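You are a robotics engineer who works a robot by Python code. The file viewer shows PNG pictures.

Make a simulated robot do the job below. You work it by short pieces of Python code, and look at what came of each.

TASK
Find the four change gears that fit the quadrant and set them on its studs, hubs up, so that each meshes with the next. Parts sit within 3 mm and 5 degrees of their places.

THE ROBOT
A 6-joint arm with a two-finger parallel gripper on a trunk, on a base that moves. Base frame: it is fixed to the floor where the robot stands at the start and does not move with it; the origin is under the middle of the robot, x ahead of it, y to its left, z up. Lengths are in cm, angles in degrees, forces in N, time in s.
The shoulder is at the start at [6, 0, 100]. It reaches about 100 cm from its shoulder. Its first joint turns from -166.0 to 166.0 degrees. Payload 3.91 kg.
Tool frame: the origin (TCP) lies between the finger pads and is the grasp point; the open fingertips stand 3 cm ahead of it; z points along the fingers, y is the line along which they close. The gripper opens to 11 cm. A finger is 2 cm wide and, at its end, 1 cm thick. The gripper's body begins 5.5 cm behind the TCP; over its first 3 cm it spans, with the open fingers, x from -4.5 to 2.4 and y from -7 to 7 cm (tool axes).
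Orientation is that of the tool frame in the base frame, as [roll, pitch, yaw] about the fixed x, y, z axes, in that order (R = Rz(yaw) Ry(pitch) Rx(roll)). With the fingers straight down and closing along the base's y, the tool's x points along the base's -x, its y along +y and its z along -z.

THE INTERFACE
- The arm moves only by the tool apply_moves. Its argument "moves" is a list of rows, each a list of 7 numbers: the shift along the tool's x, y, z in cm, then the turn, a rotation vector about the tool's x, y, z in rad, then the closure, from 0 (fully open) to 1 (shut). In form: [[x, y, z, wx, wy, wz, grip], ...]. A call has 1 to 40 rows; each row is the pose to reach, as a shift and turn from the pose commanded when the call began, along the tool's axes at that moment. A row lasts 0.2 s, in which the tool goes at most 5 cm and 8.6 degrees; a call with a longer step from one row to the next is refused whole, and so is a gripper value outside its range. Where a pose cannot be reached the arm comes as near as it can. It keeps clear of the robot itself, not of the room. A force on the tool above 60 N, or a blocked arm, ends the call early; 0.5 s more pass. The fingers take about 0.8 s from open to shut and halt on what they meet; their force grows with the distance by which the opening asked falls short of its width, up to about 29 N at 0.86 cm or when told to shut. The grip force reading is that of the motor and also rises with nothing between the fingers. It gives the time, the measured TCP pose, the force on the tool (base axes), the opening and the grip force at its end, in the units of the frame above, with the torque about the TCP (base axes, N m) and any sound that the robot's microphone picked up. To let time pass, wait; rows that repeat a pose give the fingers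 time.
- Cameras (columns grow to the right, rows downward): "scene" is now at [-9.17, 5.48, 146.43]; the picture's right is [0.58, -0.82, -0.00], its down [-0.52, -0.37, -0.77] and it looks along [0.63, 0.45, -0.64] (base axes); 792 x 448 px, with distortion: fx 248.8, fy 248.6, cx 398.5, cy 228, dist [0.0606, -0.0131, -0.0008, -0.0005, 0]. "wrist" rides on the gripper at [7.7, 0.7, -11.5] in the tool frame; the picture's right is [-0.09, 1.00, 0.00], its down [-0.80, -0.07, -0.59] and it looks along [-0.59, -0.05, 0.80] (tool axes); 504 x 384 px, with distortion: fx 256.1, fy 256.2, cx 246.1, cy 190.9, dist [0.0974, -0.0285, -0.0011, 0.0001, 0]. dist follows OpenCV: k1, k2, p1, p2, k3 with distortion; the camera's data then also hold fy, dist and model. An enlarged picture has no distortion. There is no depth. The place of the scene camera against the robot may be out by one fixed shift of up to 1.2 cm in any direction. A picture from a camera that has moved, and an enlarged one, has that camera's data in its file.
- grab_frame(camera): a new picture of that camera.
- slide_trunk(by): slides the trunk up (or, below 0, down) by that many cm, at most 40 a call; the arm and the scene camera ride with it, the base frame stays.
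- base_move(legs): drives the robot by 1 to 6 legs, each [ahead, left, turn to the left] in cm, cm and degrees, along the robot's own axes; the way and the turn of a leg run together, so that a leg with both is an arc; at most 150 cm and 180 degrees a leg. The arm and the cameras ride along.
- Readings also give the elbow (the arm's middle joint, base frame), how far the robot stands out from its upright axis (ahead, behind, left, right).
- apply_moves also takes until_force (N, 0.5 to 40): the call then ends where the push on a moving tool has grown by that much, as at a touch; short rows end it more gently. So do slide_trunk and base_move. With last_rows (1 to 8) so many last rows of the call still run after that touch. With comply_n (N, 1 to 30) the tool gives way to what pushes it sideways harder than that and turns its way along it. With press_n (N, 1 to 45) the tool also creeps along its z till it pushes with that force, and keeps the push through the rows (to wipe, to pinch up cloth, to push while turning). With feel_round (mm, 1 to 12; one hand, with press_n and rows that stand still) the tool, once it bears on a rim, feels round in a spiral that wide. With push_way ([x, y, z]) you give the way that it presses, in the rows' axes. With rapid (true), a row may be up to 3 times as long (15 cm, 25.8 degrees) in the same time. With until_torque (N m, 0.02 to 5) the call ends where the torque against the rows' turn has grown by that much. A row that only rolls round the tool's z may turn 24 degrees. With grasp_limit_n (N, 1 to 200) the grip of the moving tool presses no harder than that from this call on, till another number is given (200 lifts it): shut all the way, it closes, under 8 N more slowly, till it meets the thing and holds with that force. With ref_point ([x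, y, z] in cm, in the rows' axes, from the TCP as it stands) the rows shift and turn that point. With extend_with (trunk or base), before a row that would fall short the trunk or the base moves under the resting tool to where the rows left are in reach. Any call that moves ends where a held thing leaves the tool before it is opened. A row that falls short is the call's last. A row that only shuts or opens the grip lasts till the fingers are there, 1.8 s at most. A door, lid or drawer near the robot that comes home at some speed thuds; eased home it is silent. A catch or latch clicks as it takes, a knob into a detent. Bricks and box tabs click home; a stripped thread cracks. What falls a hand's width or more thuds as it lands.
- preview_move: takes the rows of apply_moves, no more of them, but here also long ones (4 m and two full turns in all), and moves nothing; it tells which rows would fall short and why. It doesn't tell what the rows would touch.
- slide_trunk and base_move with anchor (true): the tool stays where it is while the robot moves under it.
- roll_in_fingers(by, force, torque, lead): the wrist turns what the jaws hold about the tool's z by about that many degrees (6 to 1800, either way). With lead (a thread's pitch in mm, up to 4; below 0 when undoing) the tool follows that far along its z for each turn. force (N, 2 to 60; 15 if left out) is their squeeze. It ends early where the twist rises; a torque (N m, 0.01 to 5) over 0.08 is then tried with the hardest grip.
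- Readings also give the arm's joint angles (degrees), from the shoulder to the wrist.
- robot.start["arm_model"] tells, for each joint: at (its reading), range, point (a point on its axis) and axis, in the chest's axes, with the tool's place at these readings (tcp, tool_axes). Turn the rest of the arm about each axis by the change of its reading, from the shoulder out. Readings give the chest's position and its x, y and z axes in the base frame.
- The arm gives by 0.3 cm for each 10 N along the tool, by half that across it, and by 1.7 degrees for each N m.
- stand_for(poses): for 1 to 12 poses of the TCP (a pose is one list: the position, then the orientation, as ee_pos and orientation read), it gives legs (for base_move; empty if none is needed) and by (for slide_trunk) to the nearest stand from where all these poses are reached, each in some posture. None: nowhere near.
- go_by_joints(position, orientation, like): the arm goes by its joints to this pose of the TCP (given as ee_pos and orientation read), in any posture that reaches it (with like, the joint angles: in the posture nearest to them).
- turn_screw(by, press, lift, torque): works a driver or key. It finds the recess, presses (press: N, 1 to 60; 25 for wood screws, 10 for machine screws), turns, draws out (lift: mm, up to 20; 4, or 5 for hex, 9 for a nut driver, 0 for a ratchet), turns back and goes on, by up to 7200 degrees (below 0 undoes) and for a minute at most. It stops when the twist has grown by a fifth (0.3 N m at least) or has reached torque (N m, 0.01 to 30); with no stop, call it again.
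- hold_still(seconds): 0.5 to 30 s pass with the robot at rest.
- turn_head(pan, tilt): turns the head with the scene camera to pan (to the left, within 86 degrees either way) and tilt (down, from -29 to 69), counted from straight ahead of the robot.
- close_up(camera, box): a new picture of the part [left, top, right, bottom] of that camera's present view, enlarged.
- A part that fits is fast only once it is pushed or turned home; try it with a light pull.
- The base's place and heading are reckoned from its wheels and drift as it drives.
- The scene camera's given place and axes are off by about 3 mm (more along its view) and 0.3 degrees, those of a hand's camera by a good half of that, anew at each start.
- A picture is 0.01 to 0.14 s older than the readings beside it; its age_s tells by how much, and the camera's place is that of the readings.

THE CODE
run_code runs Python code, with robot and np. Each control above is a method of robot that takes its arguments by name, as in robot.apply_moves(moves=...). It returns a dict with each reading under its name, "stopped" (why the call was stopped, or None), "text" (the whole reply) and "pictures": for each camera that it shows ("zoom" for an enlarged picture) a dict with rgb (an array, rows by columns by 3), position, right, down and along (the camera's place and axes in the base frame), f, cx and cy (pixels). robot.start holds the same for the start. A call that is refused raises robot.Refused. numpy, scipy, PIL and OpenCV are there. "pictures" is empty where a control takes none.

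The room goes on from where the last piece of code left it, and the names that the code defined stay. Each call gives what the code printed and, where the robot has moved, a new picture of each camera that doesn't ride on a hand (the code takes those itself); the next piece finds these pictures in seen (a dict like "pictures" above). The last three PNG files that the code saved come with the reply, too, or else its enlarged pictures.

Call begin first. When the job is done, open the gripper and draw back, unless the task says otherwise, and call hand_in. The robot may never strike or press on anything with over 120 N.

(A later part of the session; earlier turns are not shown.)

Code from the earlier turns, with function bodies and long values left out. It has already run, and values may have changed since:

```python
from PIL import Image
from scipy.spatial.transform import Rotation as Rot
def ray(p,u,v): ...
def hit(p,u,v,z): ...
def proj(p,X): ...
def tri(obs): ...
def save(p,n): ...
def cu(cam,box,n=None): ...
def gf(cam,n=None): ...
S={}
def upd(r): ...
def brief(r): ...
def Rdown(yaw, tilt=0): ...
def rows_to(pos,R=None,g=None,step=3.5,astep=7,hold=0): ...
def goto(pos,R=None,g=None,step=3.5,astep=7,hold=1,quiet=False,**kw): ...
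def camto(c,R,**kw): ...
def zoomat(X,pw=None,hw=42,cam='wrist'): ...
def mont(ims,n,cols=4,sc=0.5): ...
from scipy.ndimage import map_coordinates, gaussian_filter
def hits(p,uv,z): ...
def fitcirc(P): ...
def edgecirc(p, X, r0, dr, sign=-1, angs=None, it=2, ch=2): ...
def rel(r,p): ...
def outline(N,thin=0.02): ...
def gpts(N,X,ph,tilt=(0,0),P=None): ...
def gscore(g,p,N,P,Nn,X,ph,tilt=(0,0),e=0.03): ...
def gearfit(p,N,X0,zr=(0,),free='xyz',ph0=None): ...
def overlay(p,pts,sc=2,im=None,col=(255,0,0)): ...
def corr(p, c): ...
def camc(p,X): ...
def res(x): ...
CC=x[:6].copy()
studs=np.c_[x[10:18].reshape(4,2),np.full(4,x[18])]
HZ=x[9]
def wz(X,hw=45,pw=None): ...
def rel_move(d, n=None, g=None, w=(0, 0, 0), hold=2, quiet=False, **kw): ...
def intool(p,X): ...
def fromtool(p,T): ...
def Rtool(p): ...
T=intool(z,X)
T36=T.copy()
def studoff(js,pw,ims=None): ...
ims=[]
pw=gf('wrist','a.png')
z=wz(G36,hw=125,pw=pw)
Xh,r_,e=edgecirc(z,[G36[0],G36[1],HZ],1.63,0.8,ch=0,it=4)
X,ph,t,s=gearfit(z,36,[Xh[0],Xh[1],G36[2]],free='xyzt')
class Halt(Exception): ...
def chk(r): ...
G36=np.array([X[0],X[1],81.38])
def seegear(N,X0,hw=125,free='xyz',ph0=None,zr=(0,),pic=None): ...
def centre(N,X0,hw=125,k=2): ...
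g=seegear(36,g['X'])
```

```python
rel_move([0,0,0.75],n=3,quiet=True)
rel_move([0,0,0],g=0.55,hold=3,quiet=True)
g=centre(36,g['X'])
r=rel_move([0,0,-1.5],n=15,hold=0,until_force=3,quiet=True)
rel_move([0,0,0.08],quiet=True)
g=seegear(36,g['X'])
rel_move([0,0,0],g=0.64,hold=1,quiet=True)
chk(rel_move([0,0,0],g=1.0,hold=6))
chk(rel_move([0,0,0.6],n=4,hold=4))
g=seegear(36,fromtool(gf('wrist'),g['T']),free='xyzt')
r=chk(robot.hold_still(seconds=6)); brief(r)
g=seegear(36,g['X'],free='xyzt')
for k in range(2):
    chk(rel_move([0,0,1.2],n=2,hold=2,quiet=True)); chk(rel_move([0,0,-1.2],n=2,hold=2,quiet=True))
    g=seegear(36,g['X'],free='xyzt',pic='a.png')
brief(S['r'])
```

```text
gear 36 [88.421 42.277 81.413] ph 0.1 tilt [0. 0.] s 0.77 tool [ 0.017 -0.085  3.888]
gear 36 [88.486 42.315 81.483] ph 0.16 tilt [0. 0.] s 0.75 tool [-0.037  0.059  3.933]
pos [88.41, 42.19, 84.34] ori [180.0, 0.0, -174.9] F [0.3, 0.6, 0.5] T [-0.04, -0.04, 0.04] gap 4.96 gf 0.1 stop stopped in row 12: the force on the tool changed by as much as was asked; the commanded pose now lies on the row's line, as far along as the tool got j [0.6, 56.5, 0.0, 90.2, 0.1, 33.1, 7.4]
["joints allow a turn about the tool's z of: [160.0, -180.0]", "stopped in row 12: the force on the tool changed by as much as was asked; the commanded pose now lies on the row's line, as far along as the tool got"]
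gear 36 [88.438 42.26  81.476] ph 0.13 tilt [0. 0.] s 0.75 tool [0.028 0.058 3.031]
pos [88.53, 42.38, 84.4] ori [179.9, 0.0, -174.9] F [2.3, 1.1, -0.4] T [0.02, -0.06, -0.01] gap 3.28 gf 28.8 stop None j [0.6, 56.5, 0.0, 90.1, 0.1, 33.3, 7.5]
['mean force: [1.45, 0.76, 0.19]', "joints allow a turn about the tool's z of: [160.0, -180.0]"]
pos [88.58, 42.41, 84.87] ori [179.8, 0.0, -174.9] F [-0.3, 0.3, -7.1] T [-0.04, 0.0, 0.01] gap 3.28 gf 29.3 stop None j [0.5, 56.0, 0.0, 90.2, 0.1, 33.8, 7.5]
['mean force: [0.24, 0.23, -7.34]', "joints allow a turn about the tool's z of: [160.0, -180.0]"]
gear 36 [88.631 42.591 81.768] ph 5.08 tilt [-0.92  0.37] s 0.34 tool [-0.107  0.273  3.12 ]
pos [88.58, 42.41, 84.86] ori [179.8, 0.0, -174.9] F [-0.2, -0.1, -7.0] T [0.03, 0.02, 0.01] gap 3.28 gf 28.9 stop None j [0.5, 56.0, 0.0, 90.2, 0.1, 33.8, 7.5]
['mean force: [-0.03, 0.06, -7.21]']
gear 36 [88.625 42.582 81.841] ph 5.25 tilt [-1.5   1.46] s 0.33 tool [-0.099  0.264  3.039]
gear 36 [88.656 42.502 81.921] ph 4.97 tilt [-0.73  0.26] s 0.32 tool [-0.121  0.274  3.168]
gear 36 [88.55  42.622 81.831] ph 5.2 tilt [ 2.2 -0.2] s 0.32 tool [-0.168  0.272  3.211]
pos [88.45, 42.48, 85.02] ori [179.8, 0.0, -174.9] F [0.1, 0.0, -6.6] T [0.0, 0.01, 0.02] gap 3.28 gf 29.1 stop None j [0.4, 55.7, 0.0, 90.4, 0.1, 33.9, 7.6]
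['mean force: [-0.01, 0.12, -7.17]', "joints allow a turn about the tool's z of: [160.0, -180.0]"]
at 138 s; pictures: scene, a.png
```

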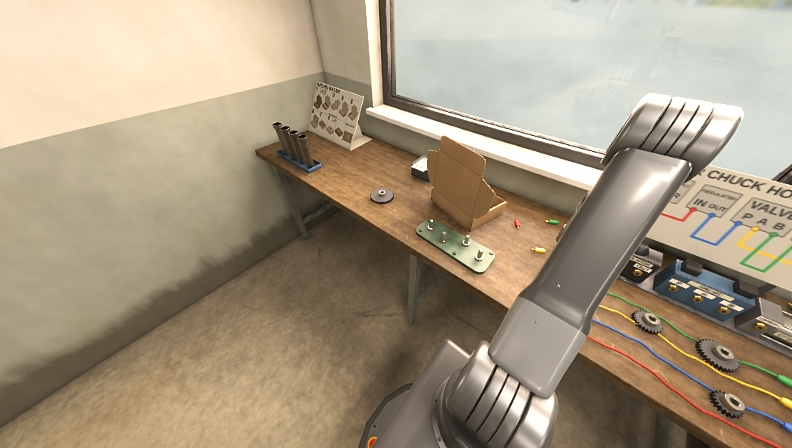

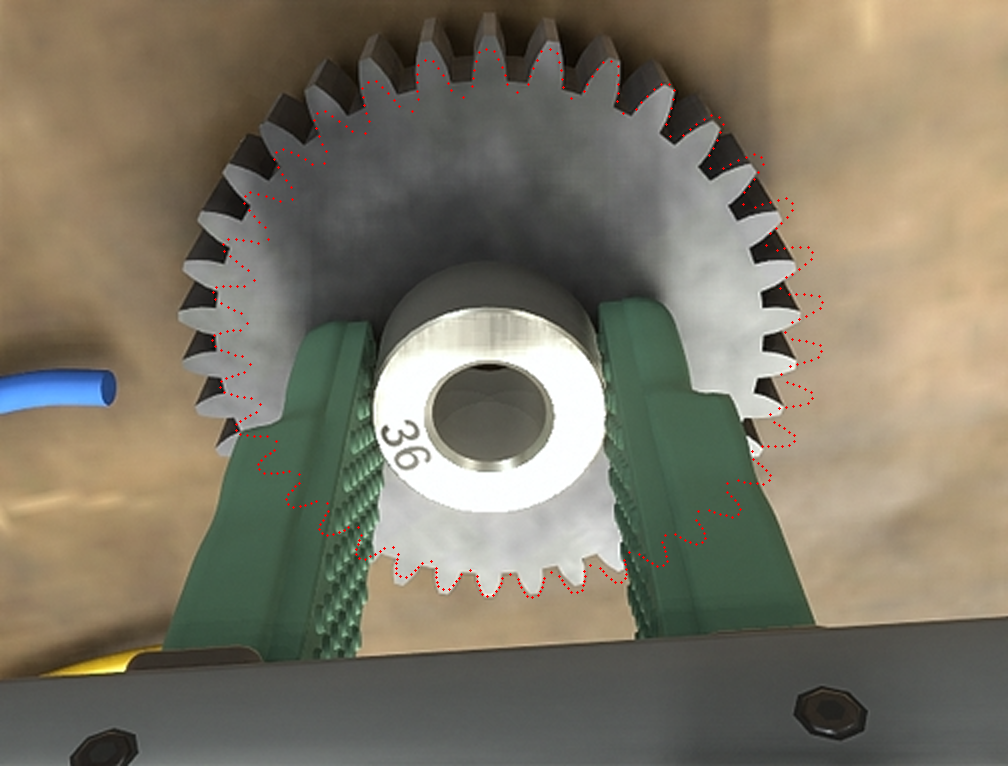

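```python
def held(N,T0=(0.03,-0.09,3.05),hw=125,pic=None):
    pw=gf('wrist'); X0=fromtool(corr(pw,CC),T0)
    z=wz(X0,hw=hw,pw=pw); X0=fromtool(z,T0)
    Xh,r_,e=edgecirc(z,X0+[0,0,1.6],0.92,0.2,sign=1,ch=0,it=3)
    best=None
    for Xi in (X0,np.r_[Xh[:2],X0[2]]):
        o=gearfit(z,N,Xi,free='xyzt')
        if best is None or o[3]>best[3]: best=o
    X,ph,t,s=best; T=intool(z,X)
    print('held',N,X.round(3),'ph',round(np.degrees(ph),2),'tilt',np.degrees(t).round(2),'s',round(s,2),'tool',T.round(3),'hub-disc',(Xh-X).round(3),round(r_,2))
    if pic: Image.fromarray(overlay(z,gpts(N,X,ph,t))).save(pic)
    return dict(z=z,X=X,ph=ph,t=t,s=s,T=T,pw=pw)
def smooth(pos,R=None,v=1.0,va=3.0,hold=2,quiet=True):
    if R is None: R=S['R']
    d=S['R'].T@(np.array(pos,float)-S['pos']); w=Rot.from_matrix(S['R'].T@R).as_rotvec()
    n=int(min(40-hold,max(4,np.ceil(1.57*np.linalg.norm(d)/v),np.ceil(1.57*np.degrees(np.linalg.norm(w))/va))))
    ss=(1-np.cos(np.pi*np.arange(1,n+1)/n))/2
    rows=[[float(x) for x in list(d*s)+list(w*s)+[S['g']]] for s in ss]; rows+=[rows[-1]]*hold
    r=upd(robot.apply_moves(moves=rows))
    if not quiet or r['stopped']: brief(r)
    return chk(r)
h=held(36)
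smooth([83,55,85.5],Rdown(5,0))
h=held(36)
smooth([83,55,91.2],Rdown(5,0),v=0.6)
h=held(36)
smooth([studs[3,0],studs[3,1],91.0],Rdown(5,0),hold=3,quiet=False)
h=held(36,pic='a.png')
ims=[]; o=studoff([2],h['pw'],ims); mont(ims,'b.png',cols=1,sc=1)
print(h['X']-studs[3]-o.mean(0))
save(h['pw'],'c.png')
```

```text
held 36 [88.361 42.24  82.012] ph 0.13 tilt [-0.   -0.16] s 0.74 tool [ 0.054 -0.091  3.031] hub-disc [-0.017  0.059  1.58 ] 0.88
held 36 [82.985 54.8   82.536] ph 0.11 tilt [ 0.   -0.25] s 0.73 tool [ 0.051 -0.092  3.037] hub-disc [0.026 0.019 1.586] 0.91
held 36 [82.84  55.078 88.174] ph 0.17 tilt [-0.21 -0.52] s 0.72 tool [ 0.045 -0.093  3.045] hub-disc [0.023 0.022 1.596] 0.91
pos [80.64, 67.73, 90.82] ori [-179.8, -0.2, -174.8] F [-0.6, -0.1, -8.0] T [0.0, 0.02, -0.01] gap 3.28 gf 29.0 stop None j [-30.0, 50.1, 0.0, 87.4, 0.1, 42.6, 38.1]
['mean force: [-0.22, -0.11, -7.01]', "joints allow a turn about the tool's z of: [130.0, -210.0]"]
held 36 [80.579 67.735 87.763] ph 0.04 tilt [-0.12 -0.19] s 0.71 tool [ 0.051 -0.092  3.036] hub-disc [0.052 0.012 1.586] 0.9
stud 2 [-0.028  0.203  0.   ] 0.578 0.0122
[ 0.15203888 -0.34725081  1.88046659]
at 152 s; pictures: scene, a.png, b.png, c.png
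```

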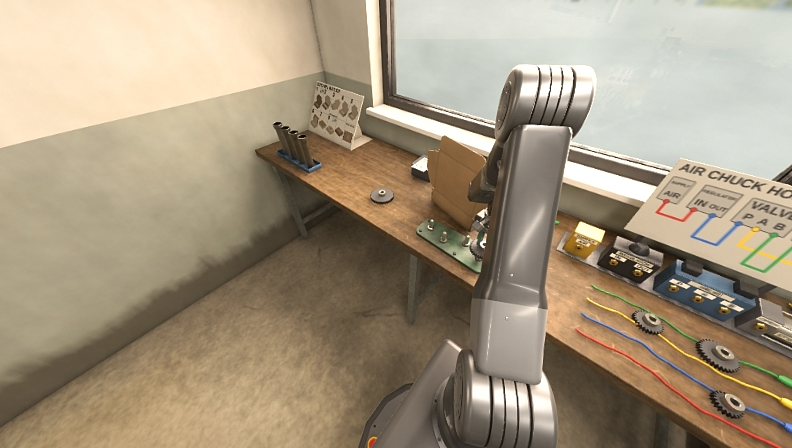

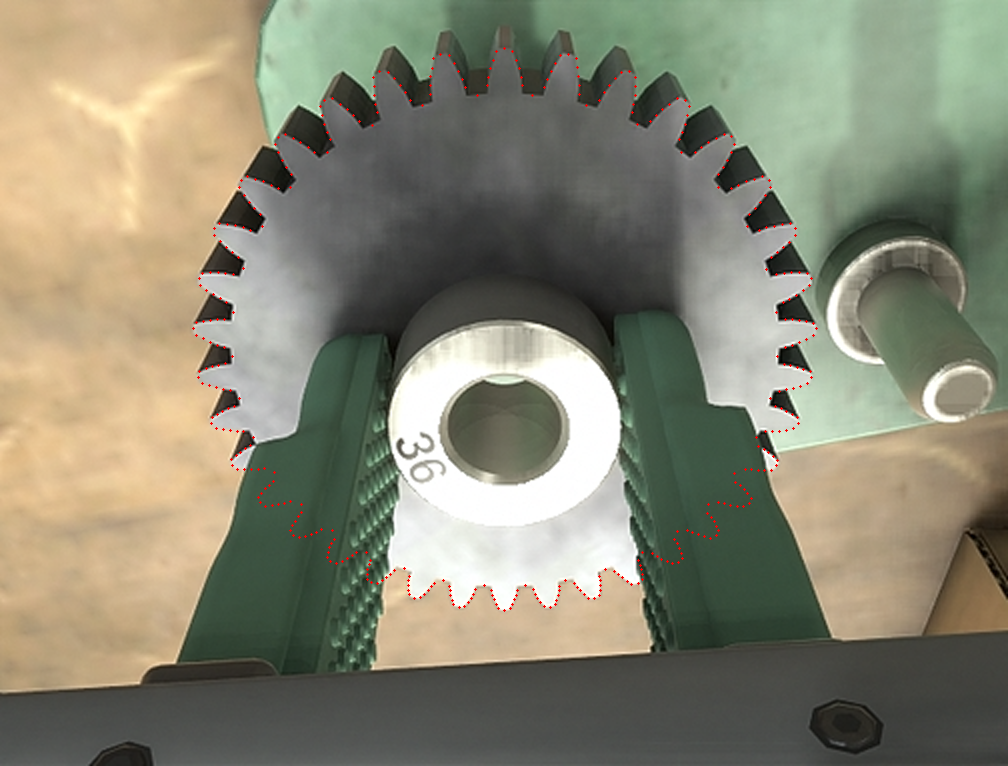

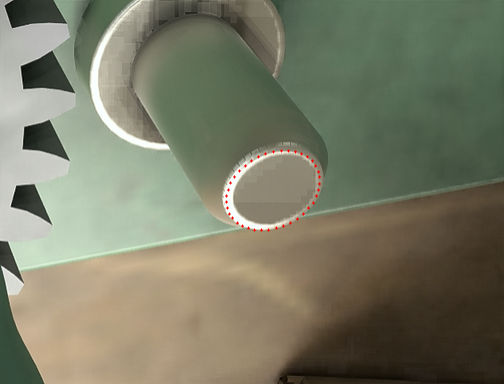

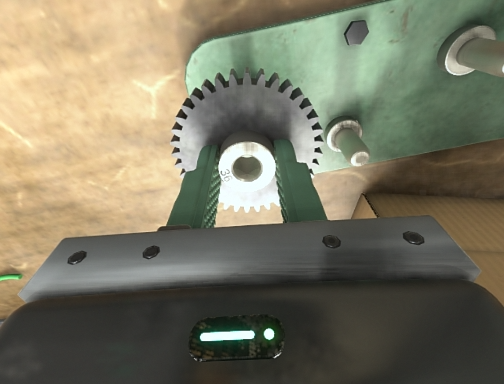

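```python
chk(rel_move([-0.14,0.28,-0.2],n=2,hold=3))
h=held(36); o=studoff([2],h['pw']); print(h['X']-studs[3]-o.mean(0), h['X']-studs[3])
r=rel_move([0,0,-1.6],n=16,hold=0,until_force=4)
h=held(36,pic='a.png')
```

```text
pos [80.54, 68.26, 90.63] ori [-179.8, -0.2, -174.8] F [0.7, -0.1, -7.9] T [0.01, -0.02, 0.02] gap 3.28 gf 28.5 stop None j [-30.4, 50.3, 0.0, 87.2, 0.1, 42.6, 38.4]
['mean force: [-0.02, 0.21, -7.16]', "joints allow a turn about the tool's z of: [130.0, -210.0]"]
held 36 [80.494 68.123 87.717] ph 0.1 tilt [-0.12 -0.25] s 0.69 tool [ 0.056 -0.089  3.027] hub-disc [0.054 0.01  1.577] 0.91
stud 2 [0.031 0.273 0.   ] 0.591 0.0155
[ 0.00728496 -0.02837022  1.83542035] [0.03844325 0.24445265 1.83542035]
pos [80.46, 68.17, 90.04] ori [-179.7, -0.3, -174.8] F [-2.1, -0.9, -6.0] T [-0.01, 0.02, 0.0] gap 3.28 gf 29.1 stop stopped in row 8: the force on the tool changed by as much as was asked; the commanded pose now lies on the row's line, as far along as the tool got j [-30.4, 51.1, 0.0, 87.3, 0.1, 41.9, 38.4]
["joints allow a turn about the tool's z of: [130.0, -210.0]", "stopped in row 8: the force on the tool changed by as much as was asked; the commanded pose now lies on the row's line, as far along as the tool got"]
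held 36 [80.465 68.025 86.982] ph 0.11 tilt [-0.17 -0.19] s 0.7 tool [ 0.043 -0.093  3.053] hub-disc [0.046 0.01  1.605] 0.9
at 155 s; pictures: scene, a.png
```

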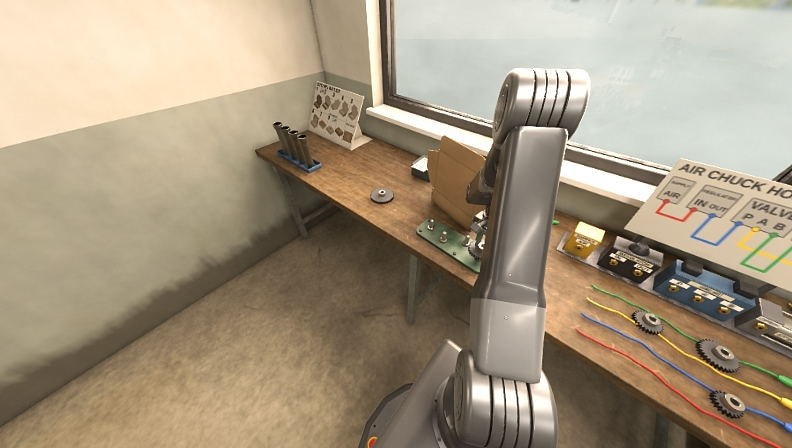

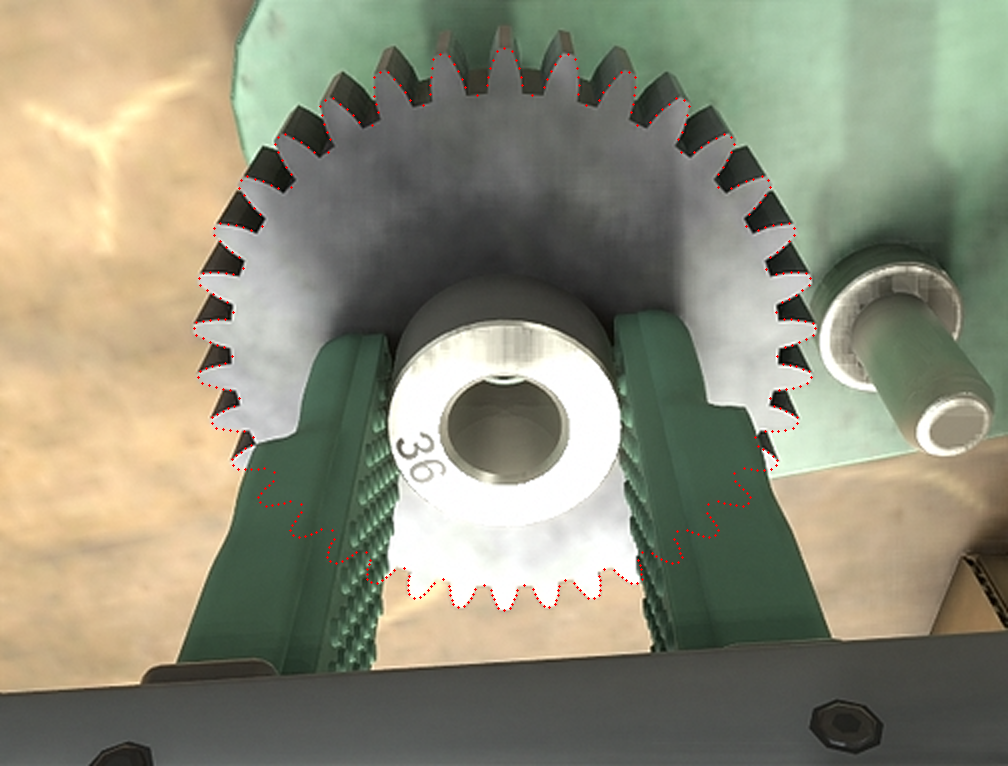

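```python
def mf(r):
    return np.array(r['mean force']) if 'mean force' in r else np.array(r['ft_force'])
def creep(W,zend,step=0.1,fmax=9,nmax=30,k=0.02):
    F=mf(robot.hold_still(seconds=0.6))+[0,0,W]
    for i in range(nmax):
        lat=np.clip(F[:2]*k,-0.08,0.08)*(np.abs(F[:2])>0.7)
        dz=-step if F[2]<fmax*0.6 else (-0.03 if F[2]<fmax else 0)
        r=chk(rel_move([lat[0],lat[1],dz],n=1,hold=4,quiet=True)); F=mf(r)+[0,0,W]
        print(i,r['ee_pos'],F.round(1),r['ft_torque'])
        if r['ee_pos'][2]<zend or (F[2]>fmax and np.linalg.norm(F[:2])<1.5): break
    return F
zb=wz(h['X']+[0,0,1],hw=42); save(zb,'a.png')
F=creep(7.1,89.2,nmax=12)
h=held(36,pic='b.png')
```

```text
0 [80.46, 68.17, 90.04] [-0.9 -0.8  0.3] [-0.05, 0.03, 0.02]
1 [80.53, 68.23, 89.92] [-1.6 -1.5 -0.2] [-0.02, 0.07, 0.03]
2 [80.47, 68.12, 89.8] [-3.3  0.   1. ] [-0.01, 0.1, 0.0]
3 [80.4, 68.12, 89.5] [-0.1  0.7 -0.3] [0.07, -0.03, 0.01]
4 [80.4, 68.15, 89.49] [-0.1  0.2 -0.1] [0.02, 0.01, 0.01]
5 [80.38, 68.05, 89.34] [ 0.7  1.1 -0.1] [0.05, -0.05, 0.0]
6 [80.4, 68.08, 89.33] [-0.3 -0.  -0.3] [0.01, -0.01, 0.01]
7 [80.36, 68.15, 89.27] [-0.1  0.2 -0.1] [-0.01, -0.01, 0.02]
8 [80.4, 68.07, 89.21] [-0.5  1.9 -0.3] [0.1, 0.01, 0.01]
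9 [80.41, 68.09, 89.2] [-0.6  0.5  0.4] [-0.02, 0.02, 0.04]
10 [80.44, 68.12, 88.99] [ 0.1 -0.4  0.2] [0.01, 0.01, 0.0]
held 36 [80.339 68.013 85.873] ph 0.11 tilt [-0.16 -0.05] s 0.68 tool [ 0.045 -0.094  3.043] hub-disc [0.004 0.002 1.592] 0.93
at 168 s; pictures: scene, a.png, b.png
```

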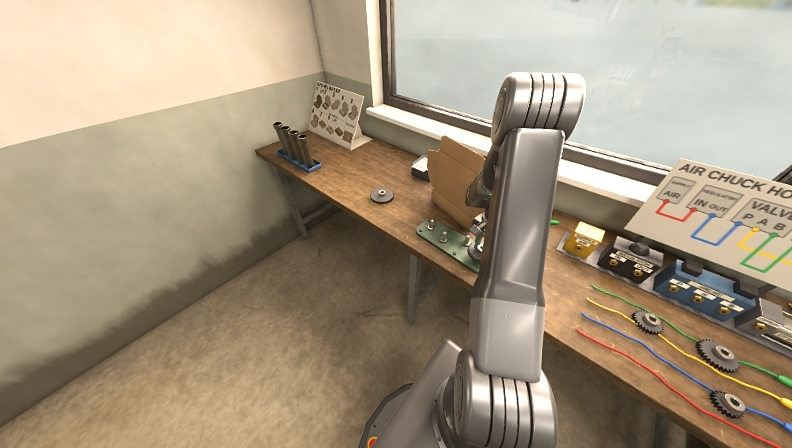

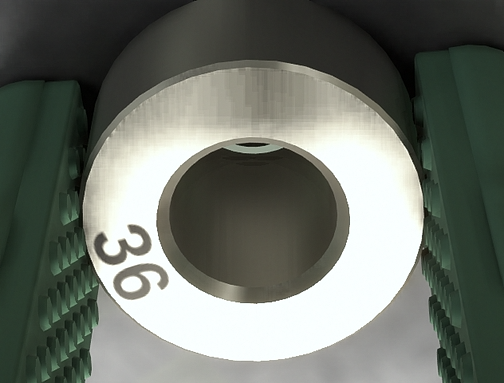

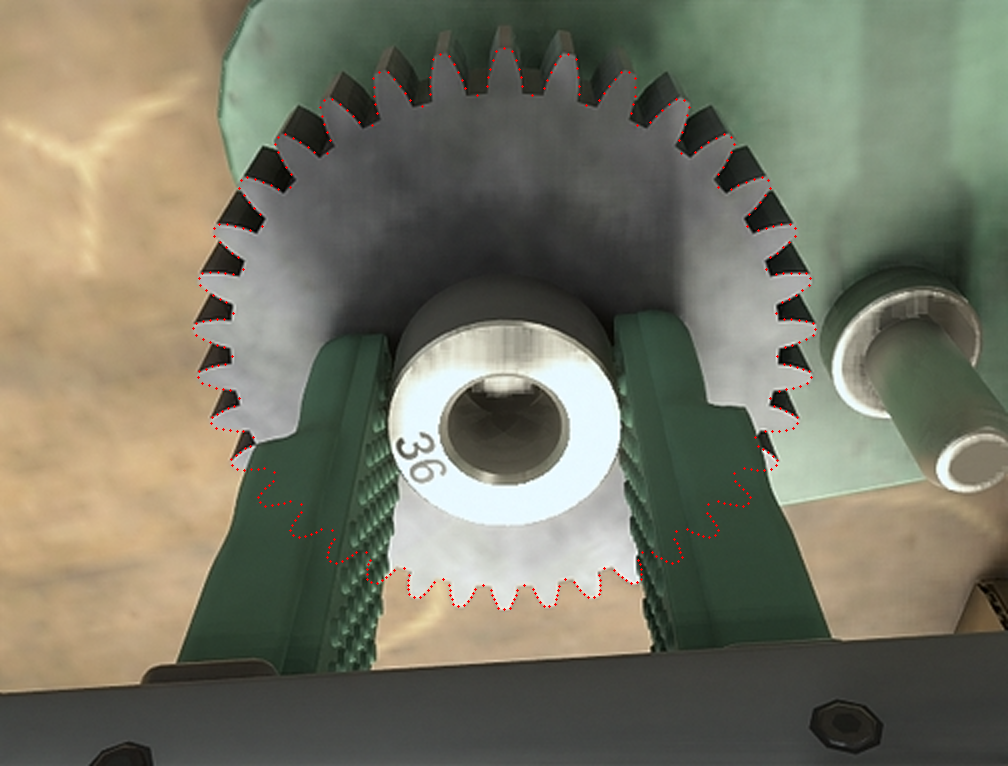

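```python
r=rel_move([0,0,-3.0],n=20,hold=0,until_force=6)
F=creep(7.1,85.9,nmax=5,fmax=7)
h=held(36,pic='a.png')
```

```text
pos [80.51, 68.24, 86.92] ori [-179.8, -0.2, -174.9] F [0.3, -0.7, -6.7] T [0.01, -0.01, 0.0] gap 3.28 gf 29.1 stop stopped in row 17: the force on the tool changed by as much as was asked; the commanded pose now lies on the row's line, as far along as the tool got j [-30.5, 54.7, 0.0, 87.3, 0.0, 38.1, 38.6]
["joints allow a turn about the tool's z of: [130.0, -210.0]", "stopped in row 17: the force on the tool changed by as much as was asked; the commanded pose now lies on the row's line, as far along as the tool got"]
0 [80.51, 68.24, 86.93] [-1.9 -3.2  3.3] [0.01, 0.05, 0.02]
1 [80.51, 68.24, 86.92] [-1.2 -1.8  6.4] [-0.01, -0.03, 0.0]
2 [80.49, 68.21, 86.92] [1.2 1.  6.2] [0.08, -0.11, 0.03]
3 [80.48, 68.21, 86.92] [1.8 1.4 6.7] [0.15, -0.01, 0.02]
4 [80.48, 68.21, 86.92] [ 0.3 -0.3  9.8] [0.09, -0.06, 0.0]
held 36 [80.347 67.847 83.884] ph 0.12 tilt [-0.09 -0.1 ] s 0.62 tool [ 0.048 -0.093  3.043] hub-disc [0.01  0.002 1.592] 0.94
at 178 s; pictures: scene, a.png
```

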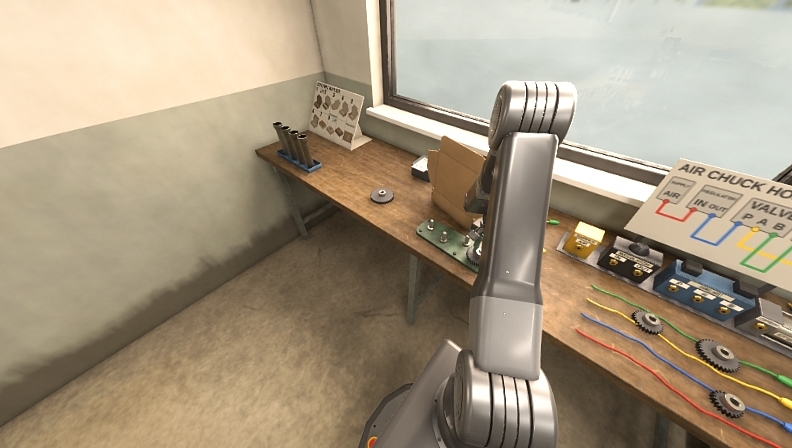

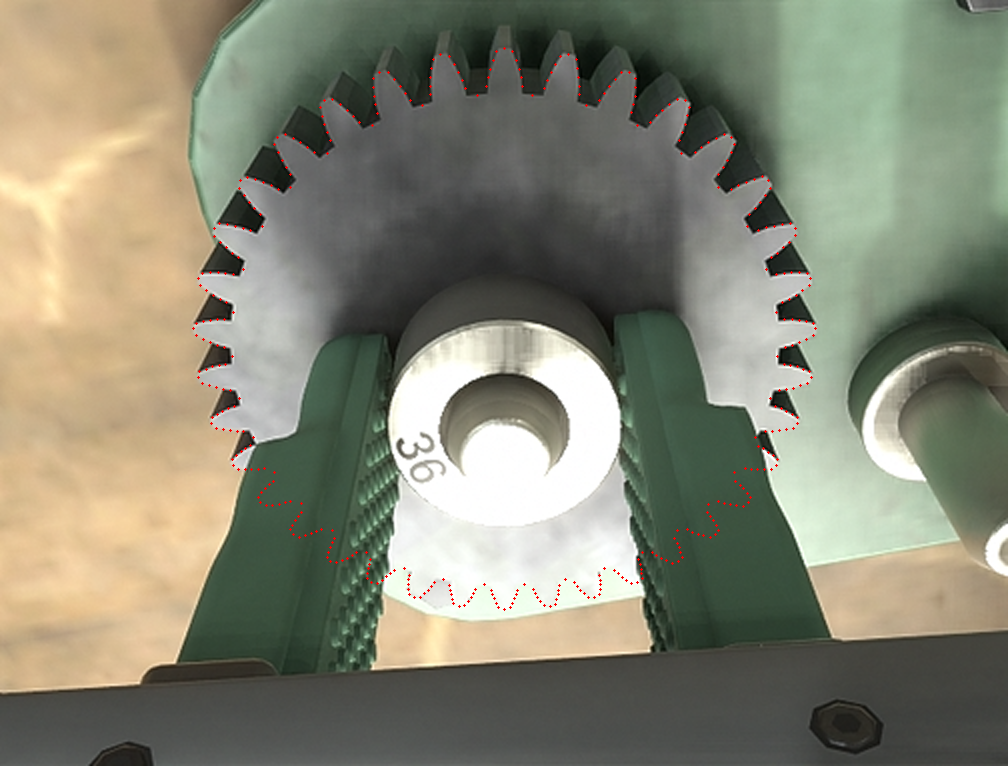

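```python
rel_move([0,0,0.08],quiet=True)
rel_move([0,0,0],g=0.55,hold=4)
chk(rel_move([0,0,6],n=6,quiet=True))
P36=seegear(36,[80.4,67.9,83.85],hw=110,free='xyzt',pic='a.png')
goto([84,50,96],Rdown(15,0),quiet=True)
goto([96,24,94],Rdown(10,0),hold=3)
robot.turn_head(pan=30,tilt=48)
sc=gf('scene'); u,v=proj(sc,[80.4,72,83])[0]
cu('scene',[u-66,v-37,u+66,v+37],'b.png')
pw=gf('wrist','c.png')
```

```text
pos [80.5, 68.25, 86.94] ori [-179.8, -0.3, -174.9] F [0.3, 0.5, -0.3] T [-0.04, -0.01, -0.01] gap 4.98 gf 0.1 stop None j [-30.5, 54.8, 0.0, 87.2, 0.0, 38.3, 38.6]
['mean force: [0.04, -0.04, -1.08]', "joints allow a turn about the tool's z of: [130.0, -210.0]"]
gear 36 [80.255 67.989 83.766] ph 0.04 tilt [ 0.17 -0.28] s 0.78 tool [ 0.02  -0.047  8.78 ]
pos [96.2, 23.97, 93.76] ori [179.7, -0.1, -170.1] F [0.6, -0.2, 0.7] T [-0.02, 0.01, 0.01] gap 4.98 gf 0.1 stop None j [20.7, 53.8, 0.0, 72.0, 0.4, 54.4, -17.5]
['mean force: [0.17, -0.17, 0.02]', "joints allow a turn about the tool's z of: [190.0, -150.0]"]
at 188 s; pictures: scene, a.png, b.png, c.png
```

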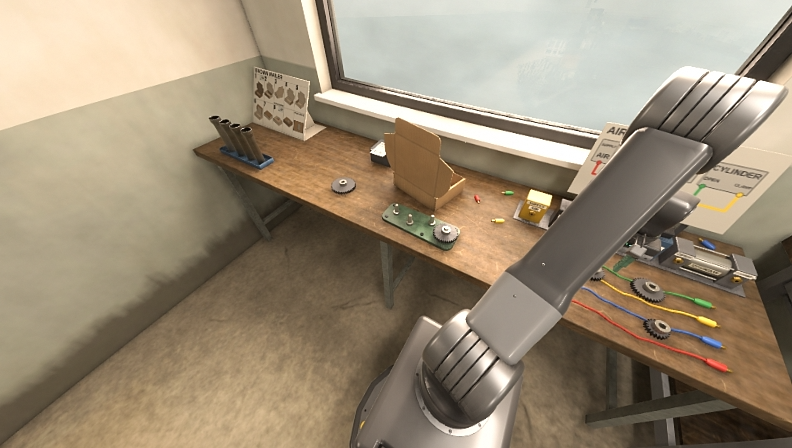

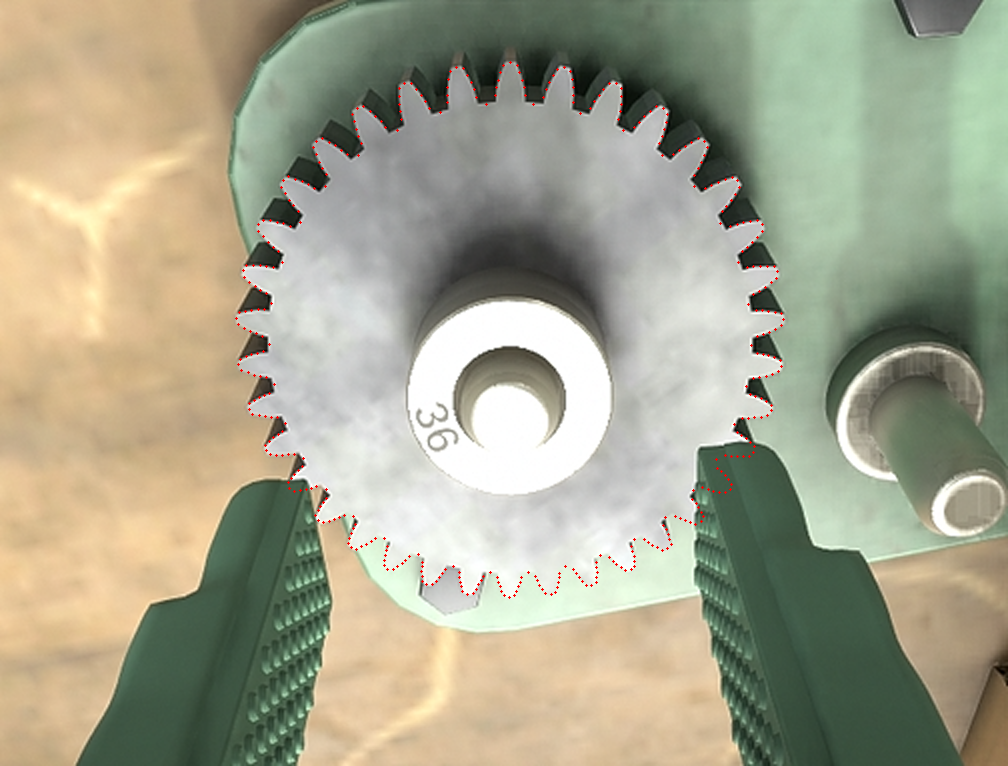

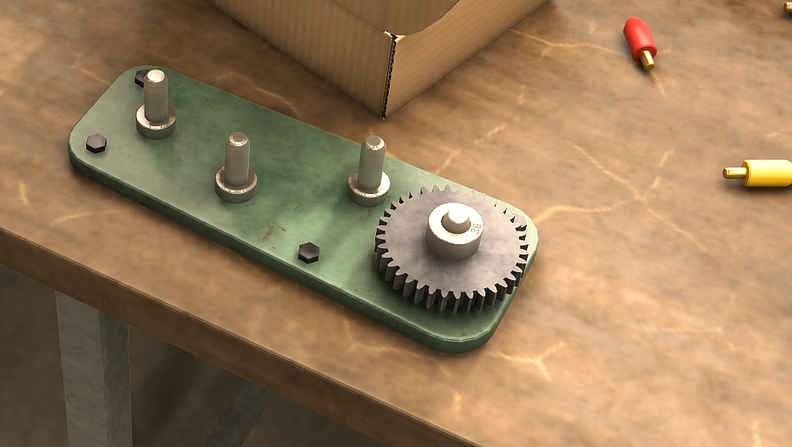

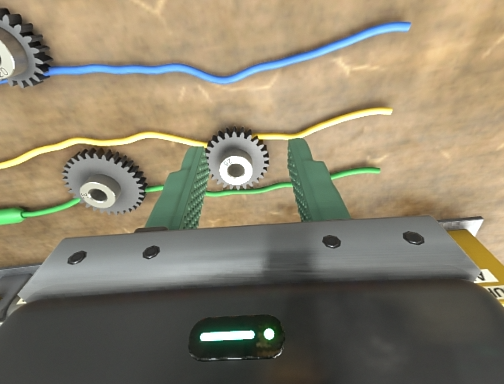

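```python
# disc thickness from the tooth tips' lower edge in the held picture
z=h['z']; g_=gaussian_filter(z['rgb'].astype(float).mean(2),0.7)
for k in (16,17,18,19,20):
    a=h['ph']+2*np.pi*k/36; tip=h['X']+4.745*np.array([np.cos(a),np.sin(a),0])
    ds=np.arange(0.5,2.4,0.02); uv=proj(z,tip-np.outer(ds,[0,0,1])); pr=map_coordinates(g_,uv.T[::-1],order=1)
    print(k,ds[np.argmax(np.abs(np.gradient(pr)))].round(2),end='; ')
print()
def findgear(N,pw,u,v,hw=90,pic=None,zd=81.38):
    pc=corr(pw,CC); X0=hit(pc,u,v,zd+1.6); X0[2]=zd
    z=wz(X0,hw=hw,pw=pw)
    Xh,r_,e=edgecirc(z,X0+[0,0,1.6],1.65,0.5,ch=0,it=4); print('hub',Xh.round(2),round(r_,3),round(e,3))
    X,ph,t,s=gearfit(z,N,[Xh[0],Xh[1],zd],free='xyzt',zr=(-0.2,0,0.2))
    print('gear',N,X.round(3),'ph',round(np.degrees(ph),2),'tilt',np.degrees(t).round(2),'s',round(s,2))
    if pic: Image.fromarray(overlay(z,gpts(N,X,ph,t))).save(pic)
    return dict(z=z,X=X,ph=ph,t=t,s=s,T=intool(z,X))
g26=findgear(26,pw,236,170,hw=60,pic='a.png')
```

```text
16 1.56; 17 1.54; 18 1.36; 19 1.54; 20 0.72; 
hub [102.06  23.3   82.98] 1.654 0.004
gear 26 [102.157  23.301  81.208] ph 6.92 tilt [ 0.16 -0.57] s 0.88
at 188 s; pictures: a.png
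```

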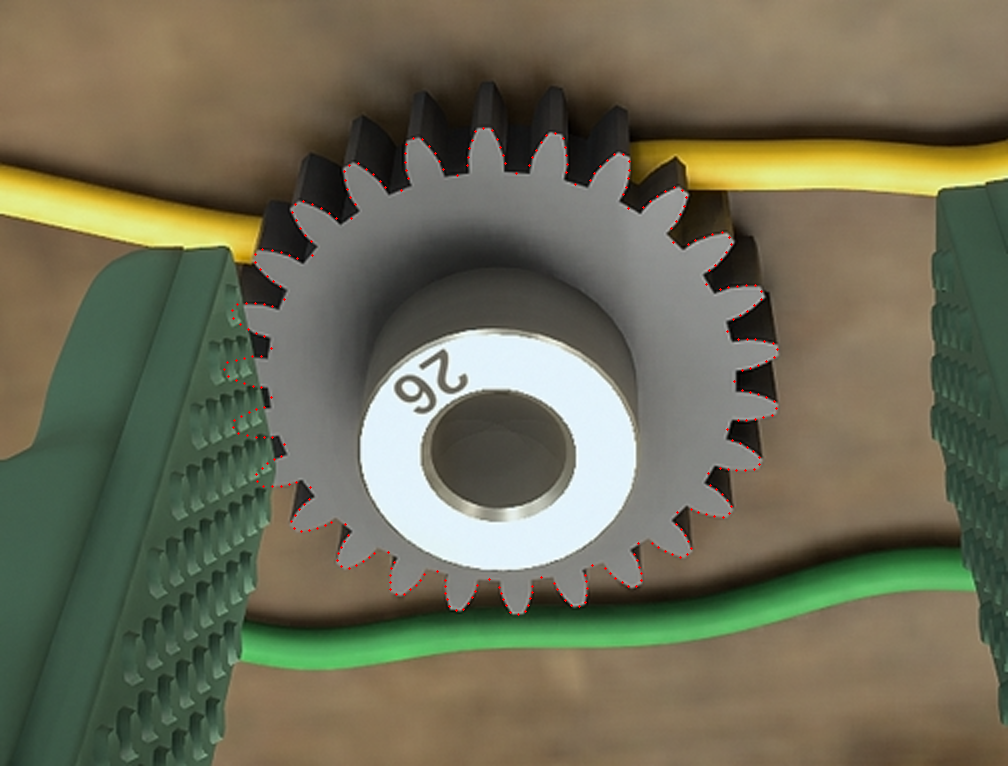

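```python
def pick(N,X0,yaw,hw=110):
    chk(goto([X0[0],X0[1],X0[2]+9],Rdown(yaw,0),g=0.52,step=2,hold=2,quiet=True))
    chk(goto([X0[0],X0[1],X0[2]+5.7],Rdown(yaw,0),step=1.5,hold=2,quiet=True))
    pw=gf('wrist'); u,v=proj(corr(pw,CC),np.array(X0)+[0,0,1.6])[0]
    g=findgear(N,pw,u,v,hw=hw,zd=X0[2])
    d=S['R']@np.array([g['T'][0]-0.0,g['T'][1]+0.09,0]); d[2]=-(g['T'][2]-3.7)
    chk(rel_move(d,n=3,quiet=True))
    g=seegear(N,g['X'],hw,ph0=g['ph'])
    d=S['R']@np.array([g['T'][0]-0.0,g['T'][1]+0.09,0]); d[2]=0
    if np.linalg.norm(d)>0.06: chk(rel_move(d,quiet=True))
    r=rel_move([0,0,-1.2],n=12,hold=0,until_force=3,quiet=True)
    assert r['stopped']
    rel_move([0,0,0.08],quiet=True)
    g=seegear(N,g['X'],hw,ph0=g['ph'])
    assert g['T'][2]<3.25
    rel_move([0,0,0],g=0.64,hold=1,quiet=True)
    chk(rel_move([0,0,0],g=1.0,hold=6))
    chk(rel_move([0,0,1.0],n=6,hold=5))
    return held(N,hw=hw,pic='a.png')
print(hit(corr(pw,CC),450,220,80))
h=pick(26,[102.1,23.3,81.33],8,hw=105)
pw=gf('wrist','b.png')
```

```text
[109.16915821  50.78607641  80.        ]
hub [102.03  23.27  82.93] 1.696 0.009
gear 26 [102.033  23.267  81.394] ph 6.94 tilt [ 0.06 -0.51] s 0.86
gear 26 [102.09   23.376  81.265] ph 6.93 tilt [0. 0.] s 0.69 tool [-0.048 -0.145  3.663]
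pos [101.98, 23.31, 84.41] ori [-180.0, 0.1, -172.1] F [0.1, -0.5, -0.9] T [0.0, 0.03, -0.01] gap 5.28 gf 0.0 stop stopped in row 10: the force on the tool changed by as much as was asked; the commanded pose now lies on the row's line, as far along as the tool got j [20.5, 68.0, 0.0, 59.0, 0.0, 52.8, -15.2]
["joints allow a turn about the tool's z of: [180.0, -150.0]", "stopped in row 10: the force on the tool changed by as much as was asked; the commanded pose now lies on the row's line, as far along as the tool got"]
gear 26 [102.055  23.287  81.409] ph 6.97 tilt [0. 0.] s 0.68 tool [-0.044  0.006  3.012]
pos [102.01, 23.28, 84.42] ori [179.9, -0.1, -172.3] F [0.0, -0.5, 0.9] T [-0.02, 0.06, -0.01] gap 3.37 gf 29.1 stop None j [20.6, 68.1, 0.0, 58.8, 0.0, 53.1, -15.2]
['mean force: [0.3, -0.08, 0.77]', "joints allow a turn about the tool's z of: [180.0, -150.0]"]
pos [102.15, 23.23, 85.39] ori [179.9, -0.1, -172.3] F [0.3, -0.7, -4.2] T [0.0, 0.03, -0.01] gap 3.37 gf 29.3 stop None j [20.6, 67.2, 0.0, 58.8, 0.1, 54.0, -15.2]
['mean force: [0.33, -0.17, -4.13]', "joints allow a turn about the tool's z of: [180.0, -150.0]"]
held 26 [102.129  23.187  82.278] ph 7.14 tilt [0.1  0.09] s 0.65 tool [-0.055 -0.094  3.018] hub-disc [ 2.300e-02 -1.000e-03  1.569e+00] 0.94
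at 201 s; pictures: scene, a.png, b.png
```

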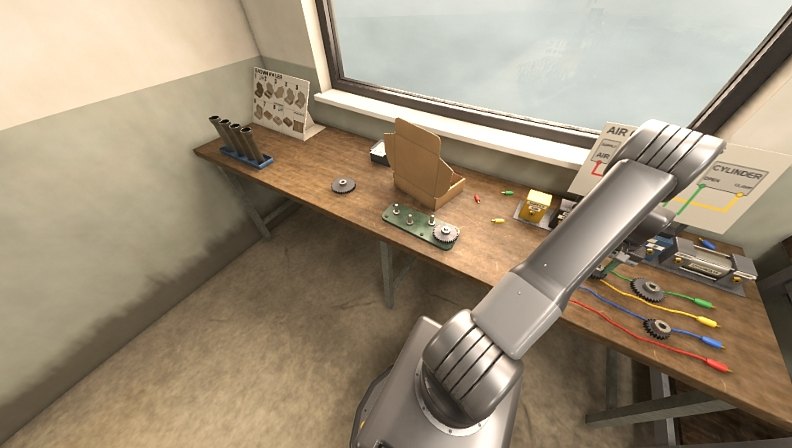

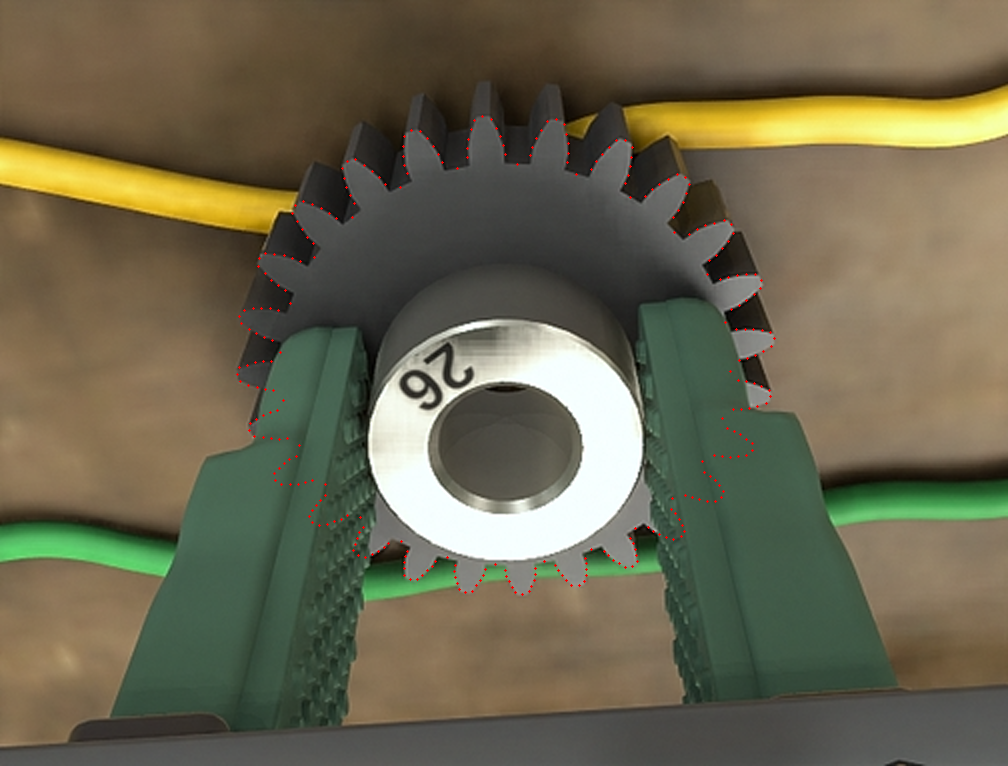

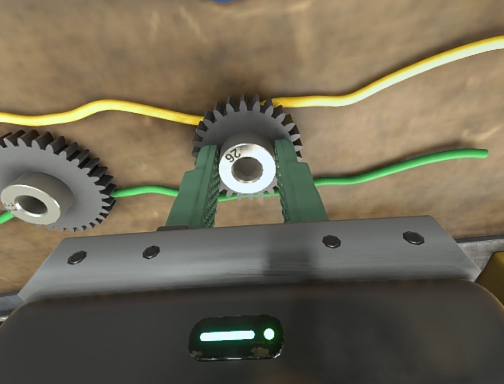

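```python
def meshturn(N1,c1,ph1,N2,c2,ph2):
    th=np.arctan2(c2[1]-c1[1],c2[0]-c1[0])
    f1=(th-ph1)*N1/(2*np.pi); f2=(th+np.pi-ph2)*N2/(2*np.pi)
    e=(f1+f2-0.5+0.5)%1-0.5
    return e*360/N2   # degrees to turn gear 2 (ccw)
dy=meshturn(36,studs[3],P36['ph'],26,studs[2],h['ph']); yaw=7.7+dy
while yaw>7: yaw-=360/26
print(dy,yaw)
smooth([S['pos'][0],S['pos'][1],87.5],v=0.6)
smooth([86,52,87.5],Rdown(yaw,0),v=1.5)
smooth([82,58,92],Rdown(yaw,0),v=0.8)
smooth([studs[2,0]-1.5,studs[2,1]-1,92],Rdown(yaw,0),v=1.2,quiet=False)
h=held(26,hw=105)
save(h['pw'],'a.png')
```

```text
-5.877678370902052 1.8223216290979485
pos [80.35, 74.83, 91.86] ori [-179.9, 0.1, -178.6] F [-0.6, -0.2, -4.4] T [-0.01, 0.01, 0.0] gap 3.37 gf 28.9 stop None j [-35.4, 52.3, 0.0, 79.5, -0.2, 48.0, 47.3]
['mean force: [-0.25, -0.06, -4.36]', "joints allow a turn about the tool's z of: [120.0, -220.0]"]
held 26 [80.679 74.521 88.797] ph 0.72 tilt [-0.24 -0.33] s 0.58 tool [-0.06  -0.094  3.018] hub-disc [0.008 0.007 1.571] 0.94
at 220 s; pictures: scene, a.png
```

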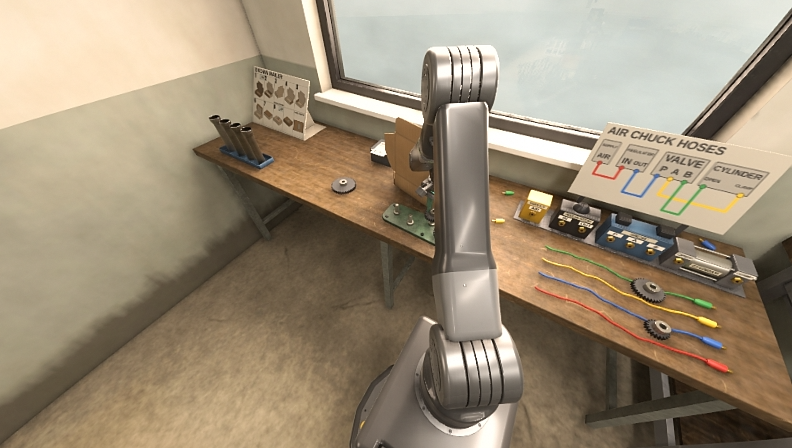

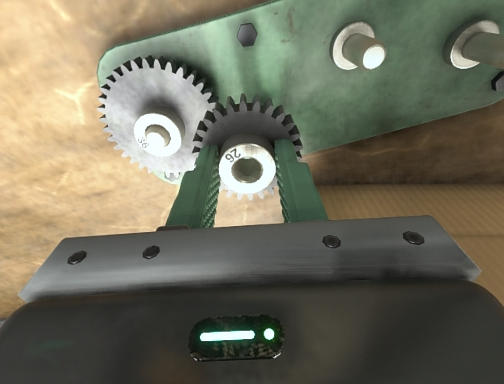

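```python
ZD=83.83
def refgear(N,j,pw,ph0=None,hw=100,pic=None):
    X0=np.r_[studs[j,:2],ZD]; z=wz(X0,hw=hw,pw=pw)
    # start from the stud tip's/hub's apparent place
    best=None
    for dx in (-0.15,0.15):
        for dy in (-0.15,0.15):
            o=gearfit(z,N,X0+[dx,dy,0],ph0=ph0)
            if best is None or o[3]>best[3]: best=o
    X,ph,t,s=best
    print('ref',N,(X-X0).round(3),'ph',round(np.degrees(ph),2),'s',round(s,2))
    if pic: Image.fromarray(overlay(z,gpts(N,X,ph))).save(pic)
    return dict(X=X,off=X-X0,ph=ph,s=s,z=z)
d=np.r_[studs[2,:2]-h['X'][:2],-0.9]
chk(rel_move(d,n=6,hold=3,until_force=5))
h=held(26,hw=105)
rf=refgear(36,3,h['pw'],ph0=P36['ph'],pic='a.png')
ims=[];o=studoff([1],h['pw'],ims); mont(ims,'b.png',1,1)
print(h['X']-studs[2], 'vs36',h['X']-studs[2]-rf['off'],'vs s2',h['X']-studs[2]-o[0])
print(meshturn(36,studs[3],rf['ph'],26,studs[2],h['ph']))
```

```text
pos [81.83, 75.69, 90.95] ori [-179.9, 0.2, -178.6] F [0.1, -0.6, -4.6] T [0.01, 0.0, -0.01] gap 3.37 gf 28.9 stop None j [-35.1, 54.6, 0.0, 76.2, -0.2, 49.0, 47.0]
['mean force: [-0.03, 0.2, -3.97]', "joints allow a turn about the tool's z of: [120.0, -220.0]"]
held 26 [81.875 75.56  88.029] ph 0.87 tilt [ 0.07 -0.14] s 0.57 tool [-0.046 -0.092  2.995] hub-disc [0.024 0.002 1.545] 0.94
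ref 36 [-0.053  0.047 -0.071] ph 0.13 s 0.76
stud 1 [-0.045  0.072  0.   ] 0.598 0.0115
[-0.08367579 -0.00816262  2.1465142 ] vs36 [-0.03040862 -0.05478945  2.21799549] vs s2 [-0.03917417 -0.0805294   2.1465142 ]
0.2718856832422034
at 222 s; pictures: scene, a.png, b.png
```

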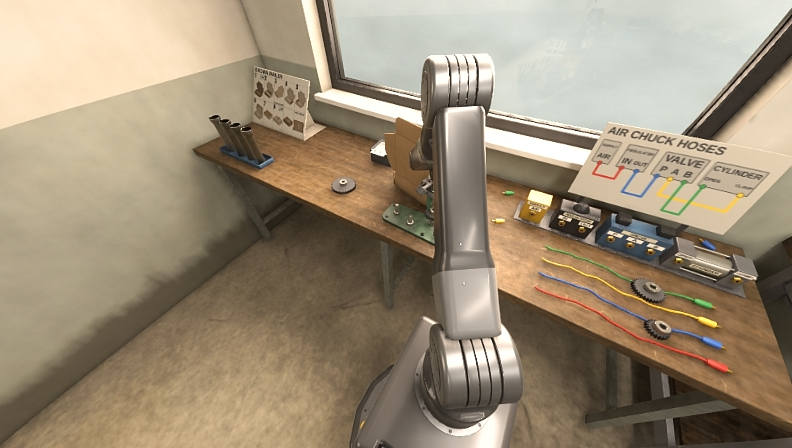

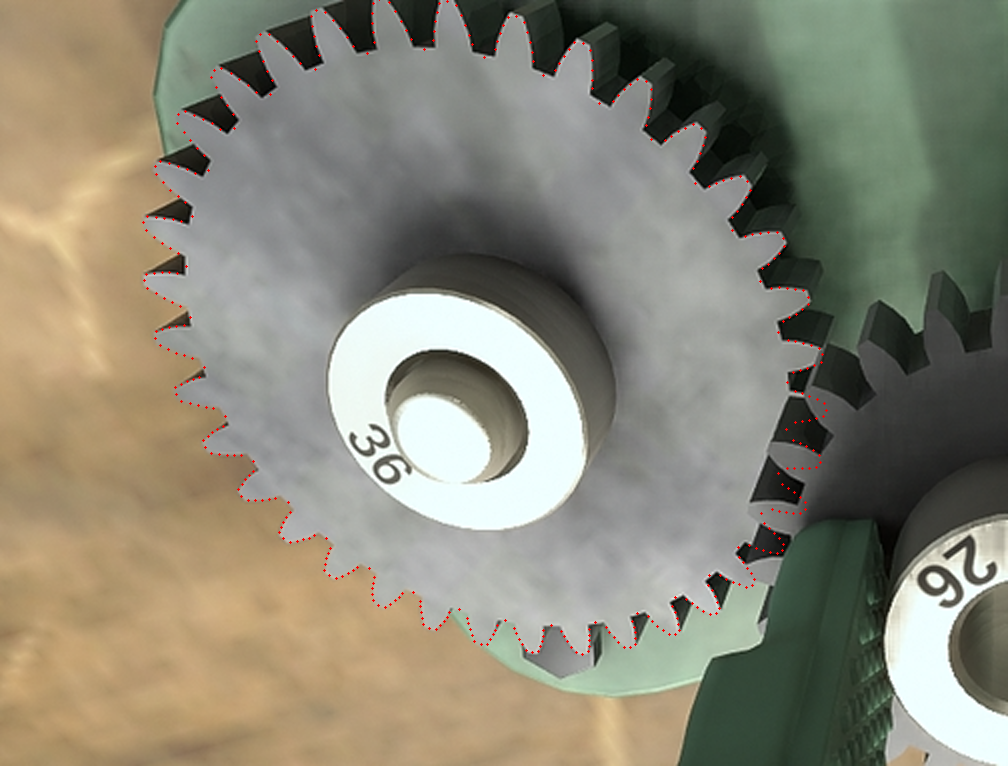

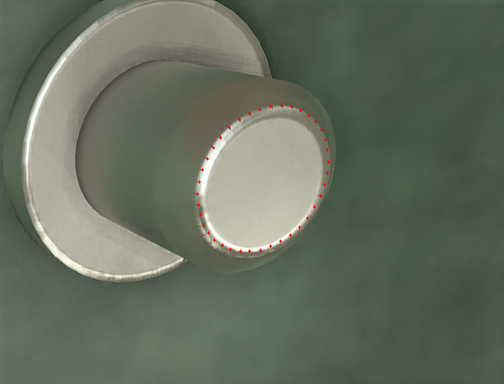

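```python
chk(rel_move([0.02,0.06,-0.3],w=(0,0,0.27),n=2,quiet=True))
F=creep(4.1,88.75,step=0.2,nmax=14,fmax=7)
h=held(26,hw=105,pic='a.png')
rf=refgear(36,3,h['pw'],ph0=P36['ph'])
print(h['X']-studs[2]-rf['off'],meshturn(36,rf['X'],rf['ph'],26,h['X'],h['ph']))
```

```text
0 [81.81, 75.86, 90.34] [0.1 0.1 0.1] [-0.01, 0.0, 0.04]
1 [81.78, 75.84, 90.33] [-0.   0.3 -0.2] [0.03, -0.03, 0.02]
2 [81.68, 75.89, 90.15] [ 0.1 -0.3  0. ] [0.01, 0.02, -0.01]
3 [81.71, 75.84, 89.82] [-0.5 -2.4  0.7] [-0.14, 0.03, 0.01]
4 [81.58, 75.9, 89.69] [-0.  -1.9  0.7] [-0.02, -0.02, 0.04]
5 [81.71, 75.8, 89.44] [-0.9  0.  -0.3] [0.09, 0.03, 0.01]
6 [81.7, 75.73, 89.34] [-0.   0.3 -0.2] [-0.04, -0.01, -0.01]
7 [81.73, 75.74, 89.15] [-1.4  1.3  0.3] [0.05, 0.12, -0.01]
8 [81.76, 75.67, 88.9] [-1.9  1.8  0.8] [0.04, 0.1, 0.03]
9 [81.7, 75.69, 88.73] [-0.8  0.  -0.2] [0.03, 0.0, 0.02]
held 26 [81.831 75.629 85.646] ph 1.2 tilt [-0.21 -0.21] s 0.6 tool [-0.061 -0.093  3.024] hub-disc [0.009 0.005 1.573] 0.94
ref 36 [-0.113  0.04  -0.134] ph 0.1 s 0.76
[-0.01396566  0.02090386 -0.10148025] 0.2832677518543774
at 235 s; pictures: scene, a.png
```

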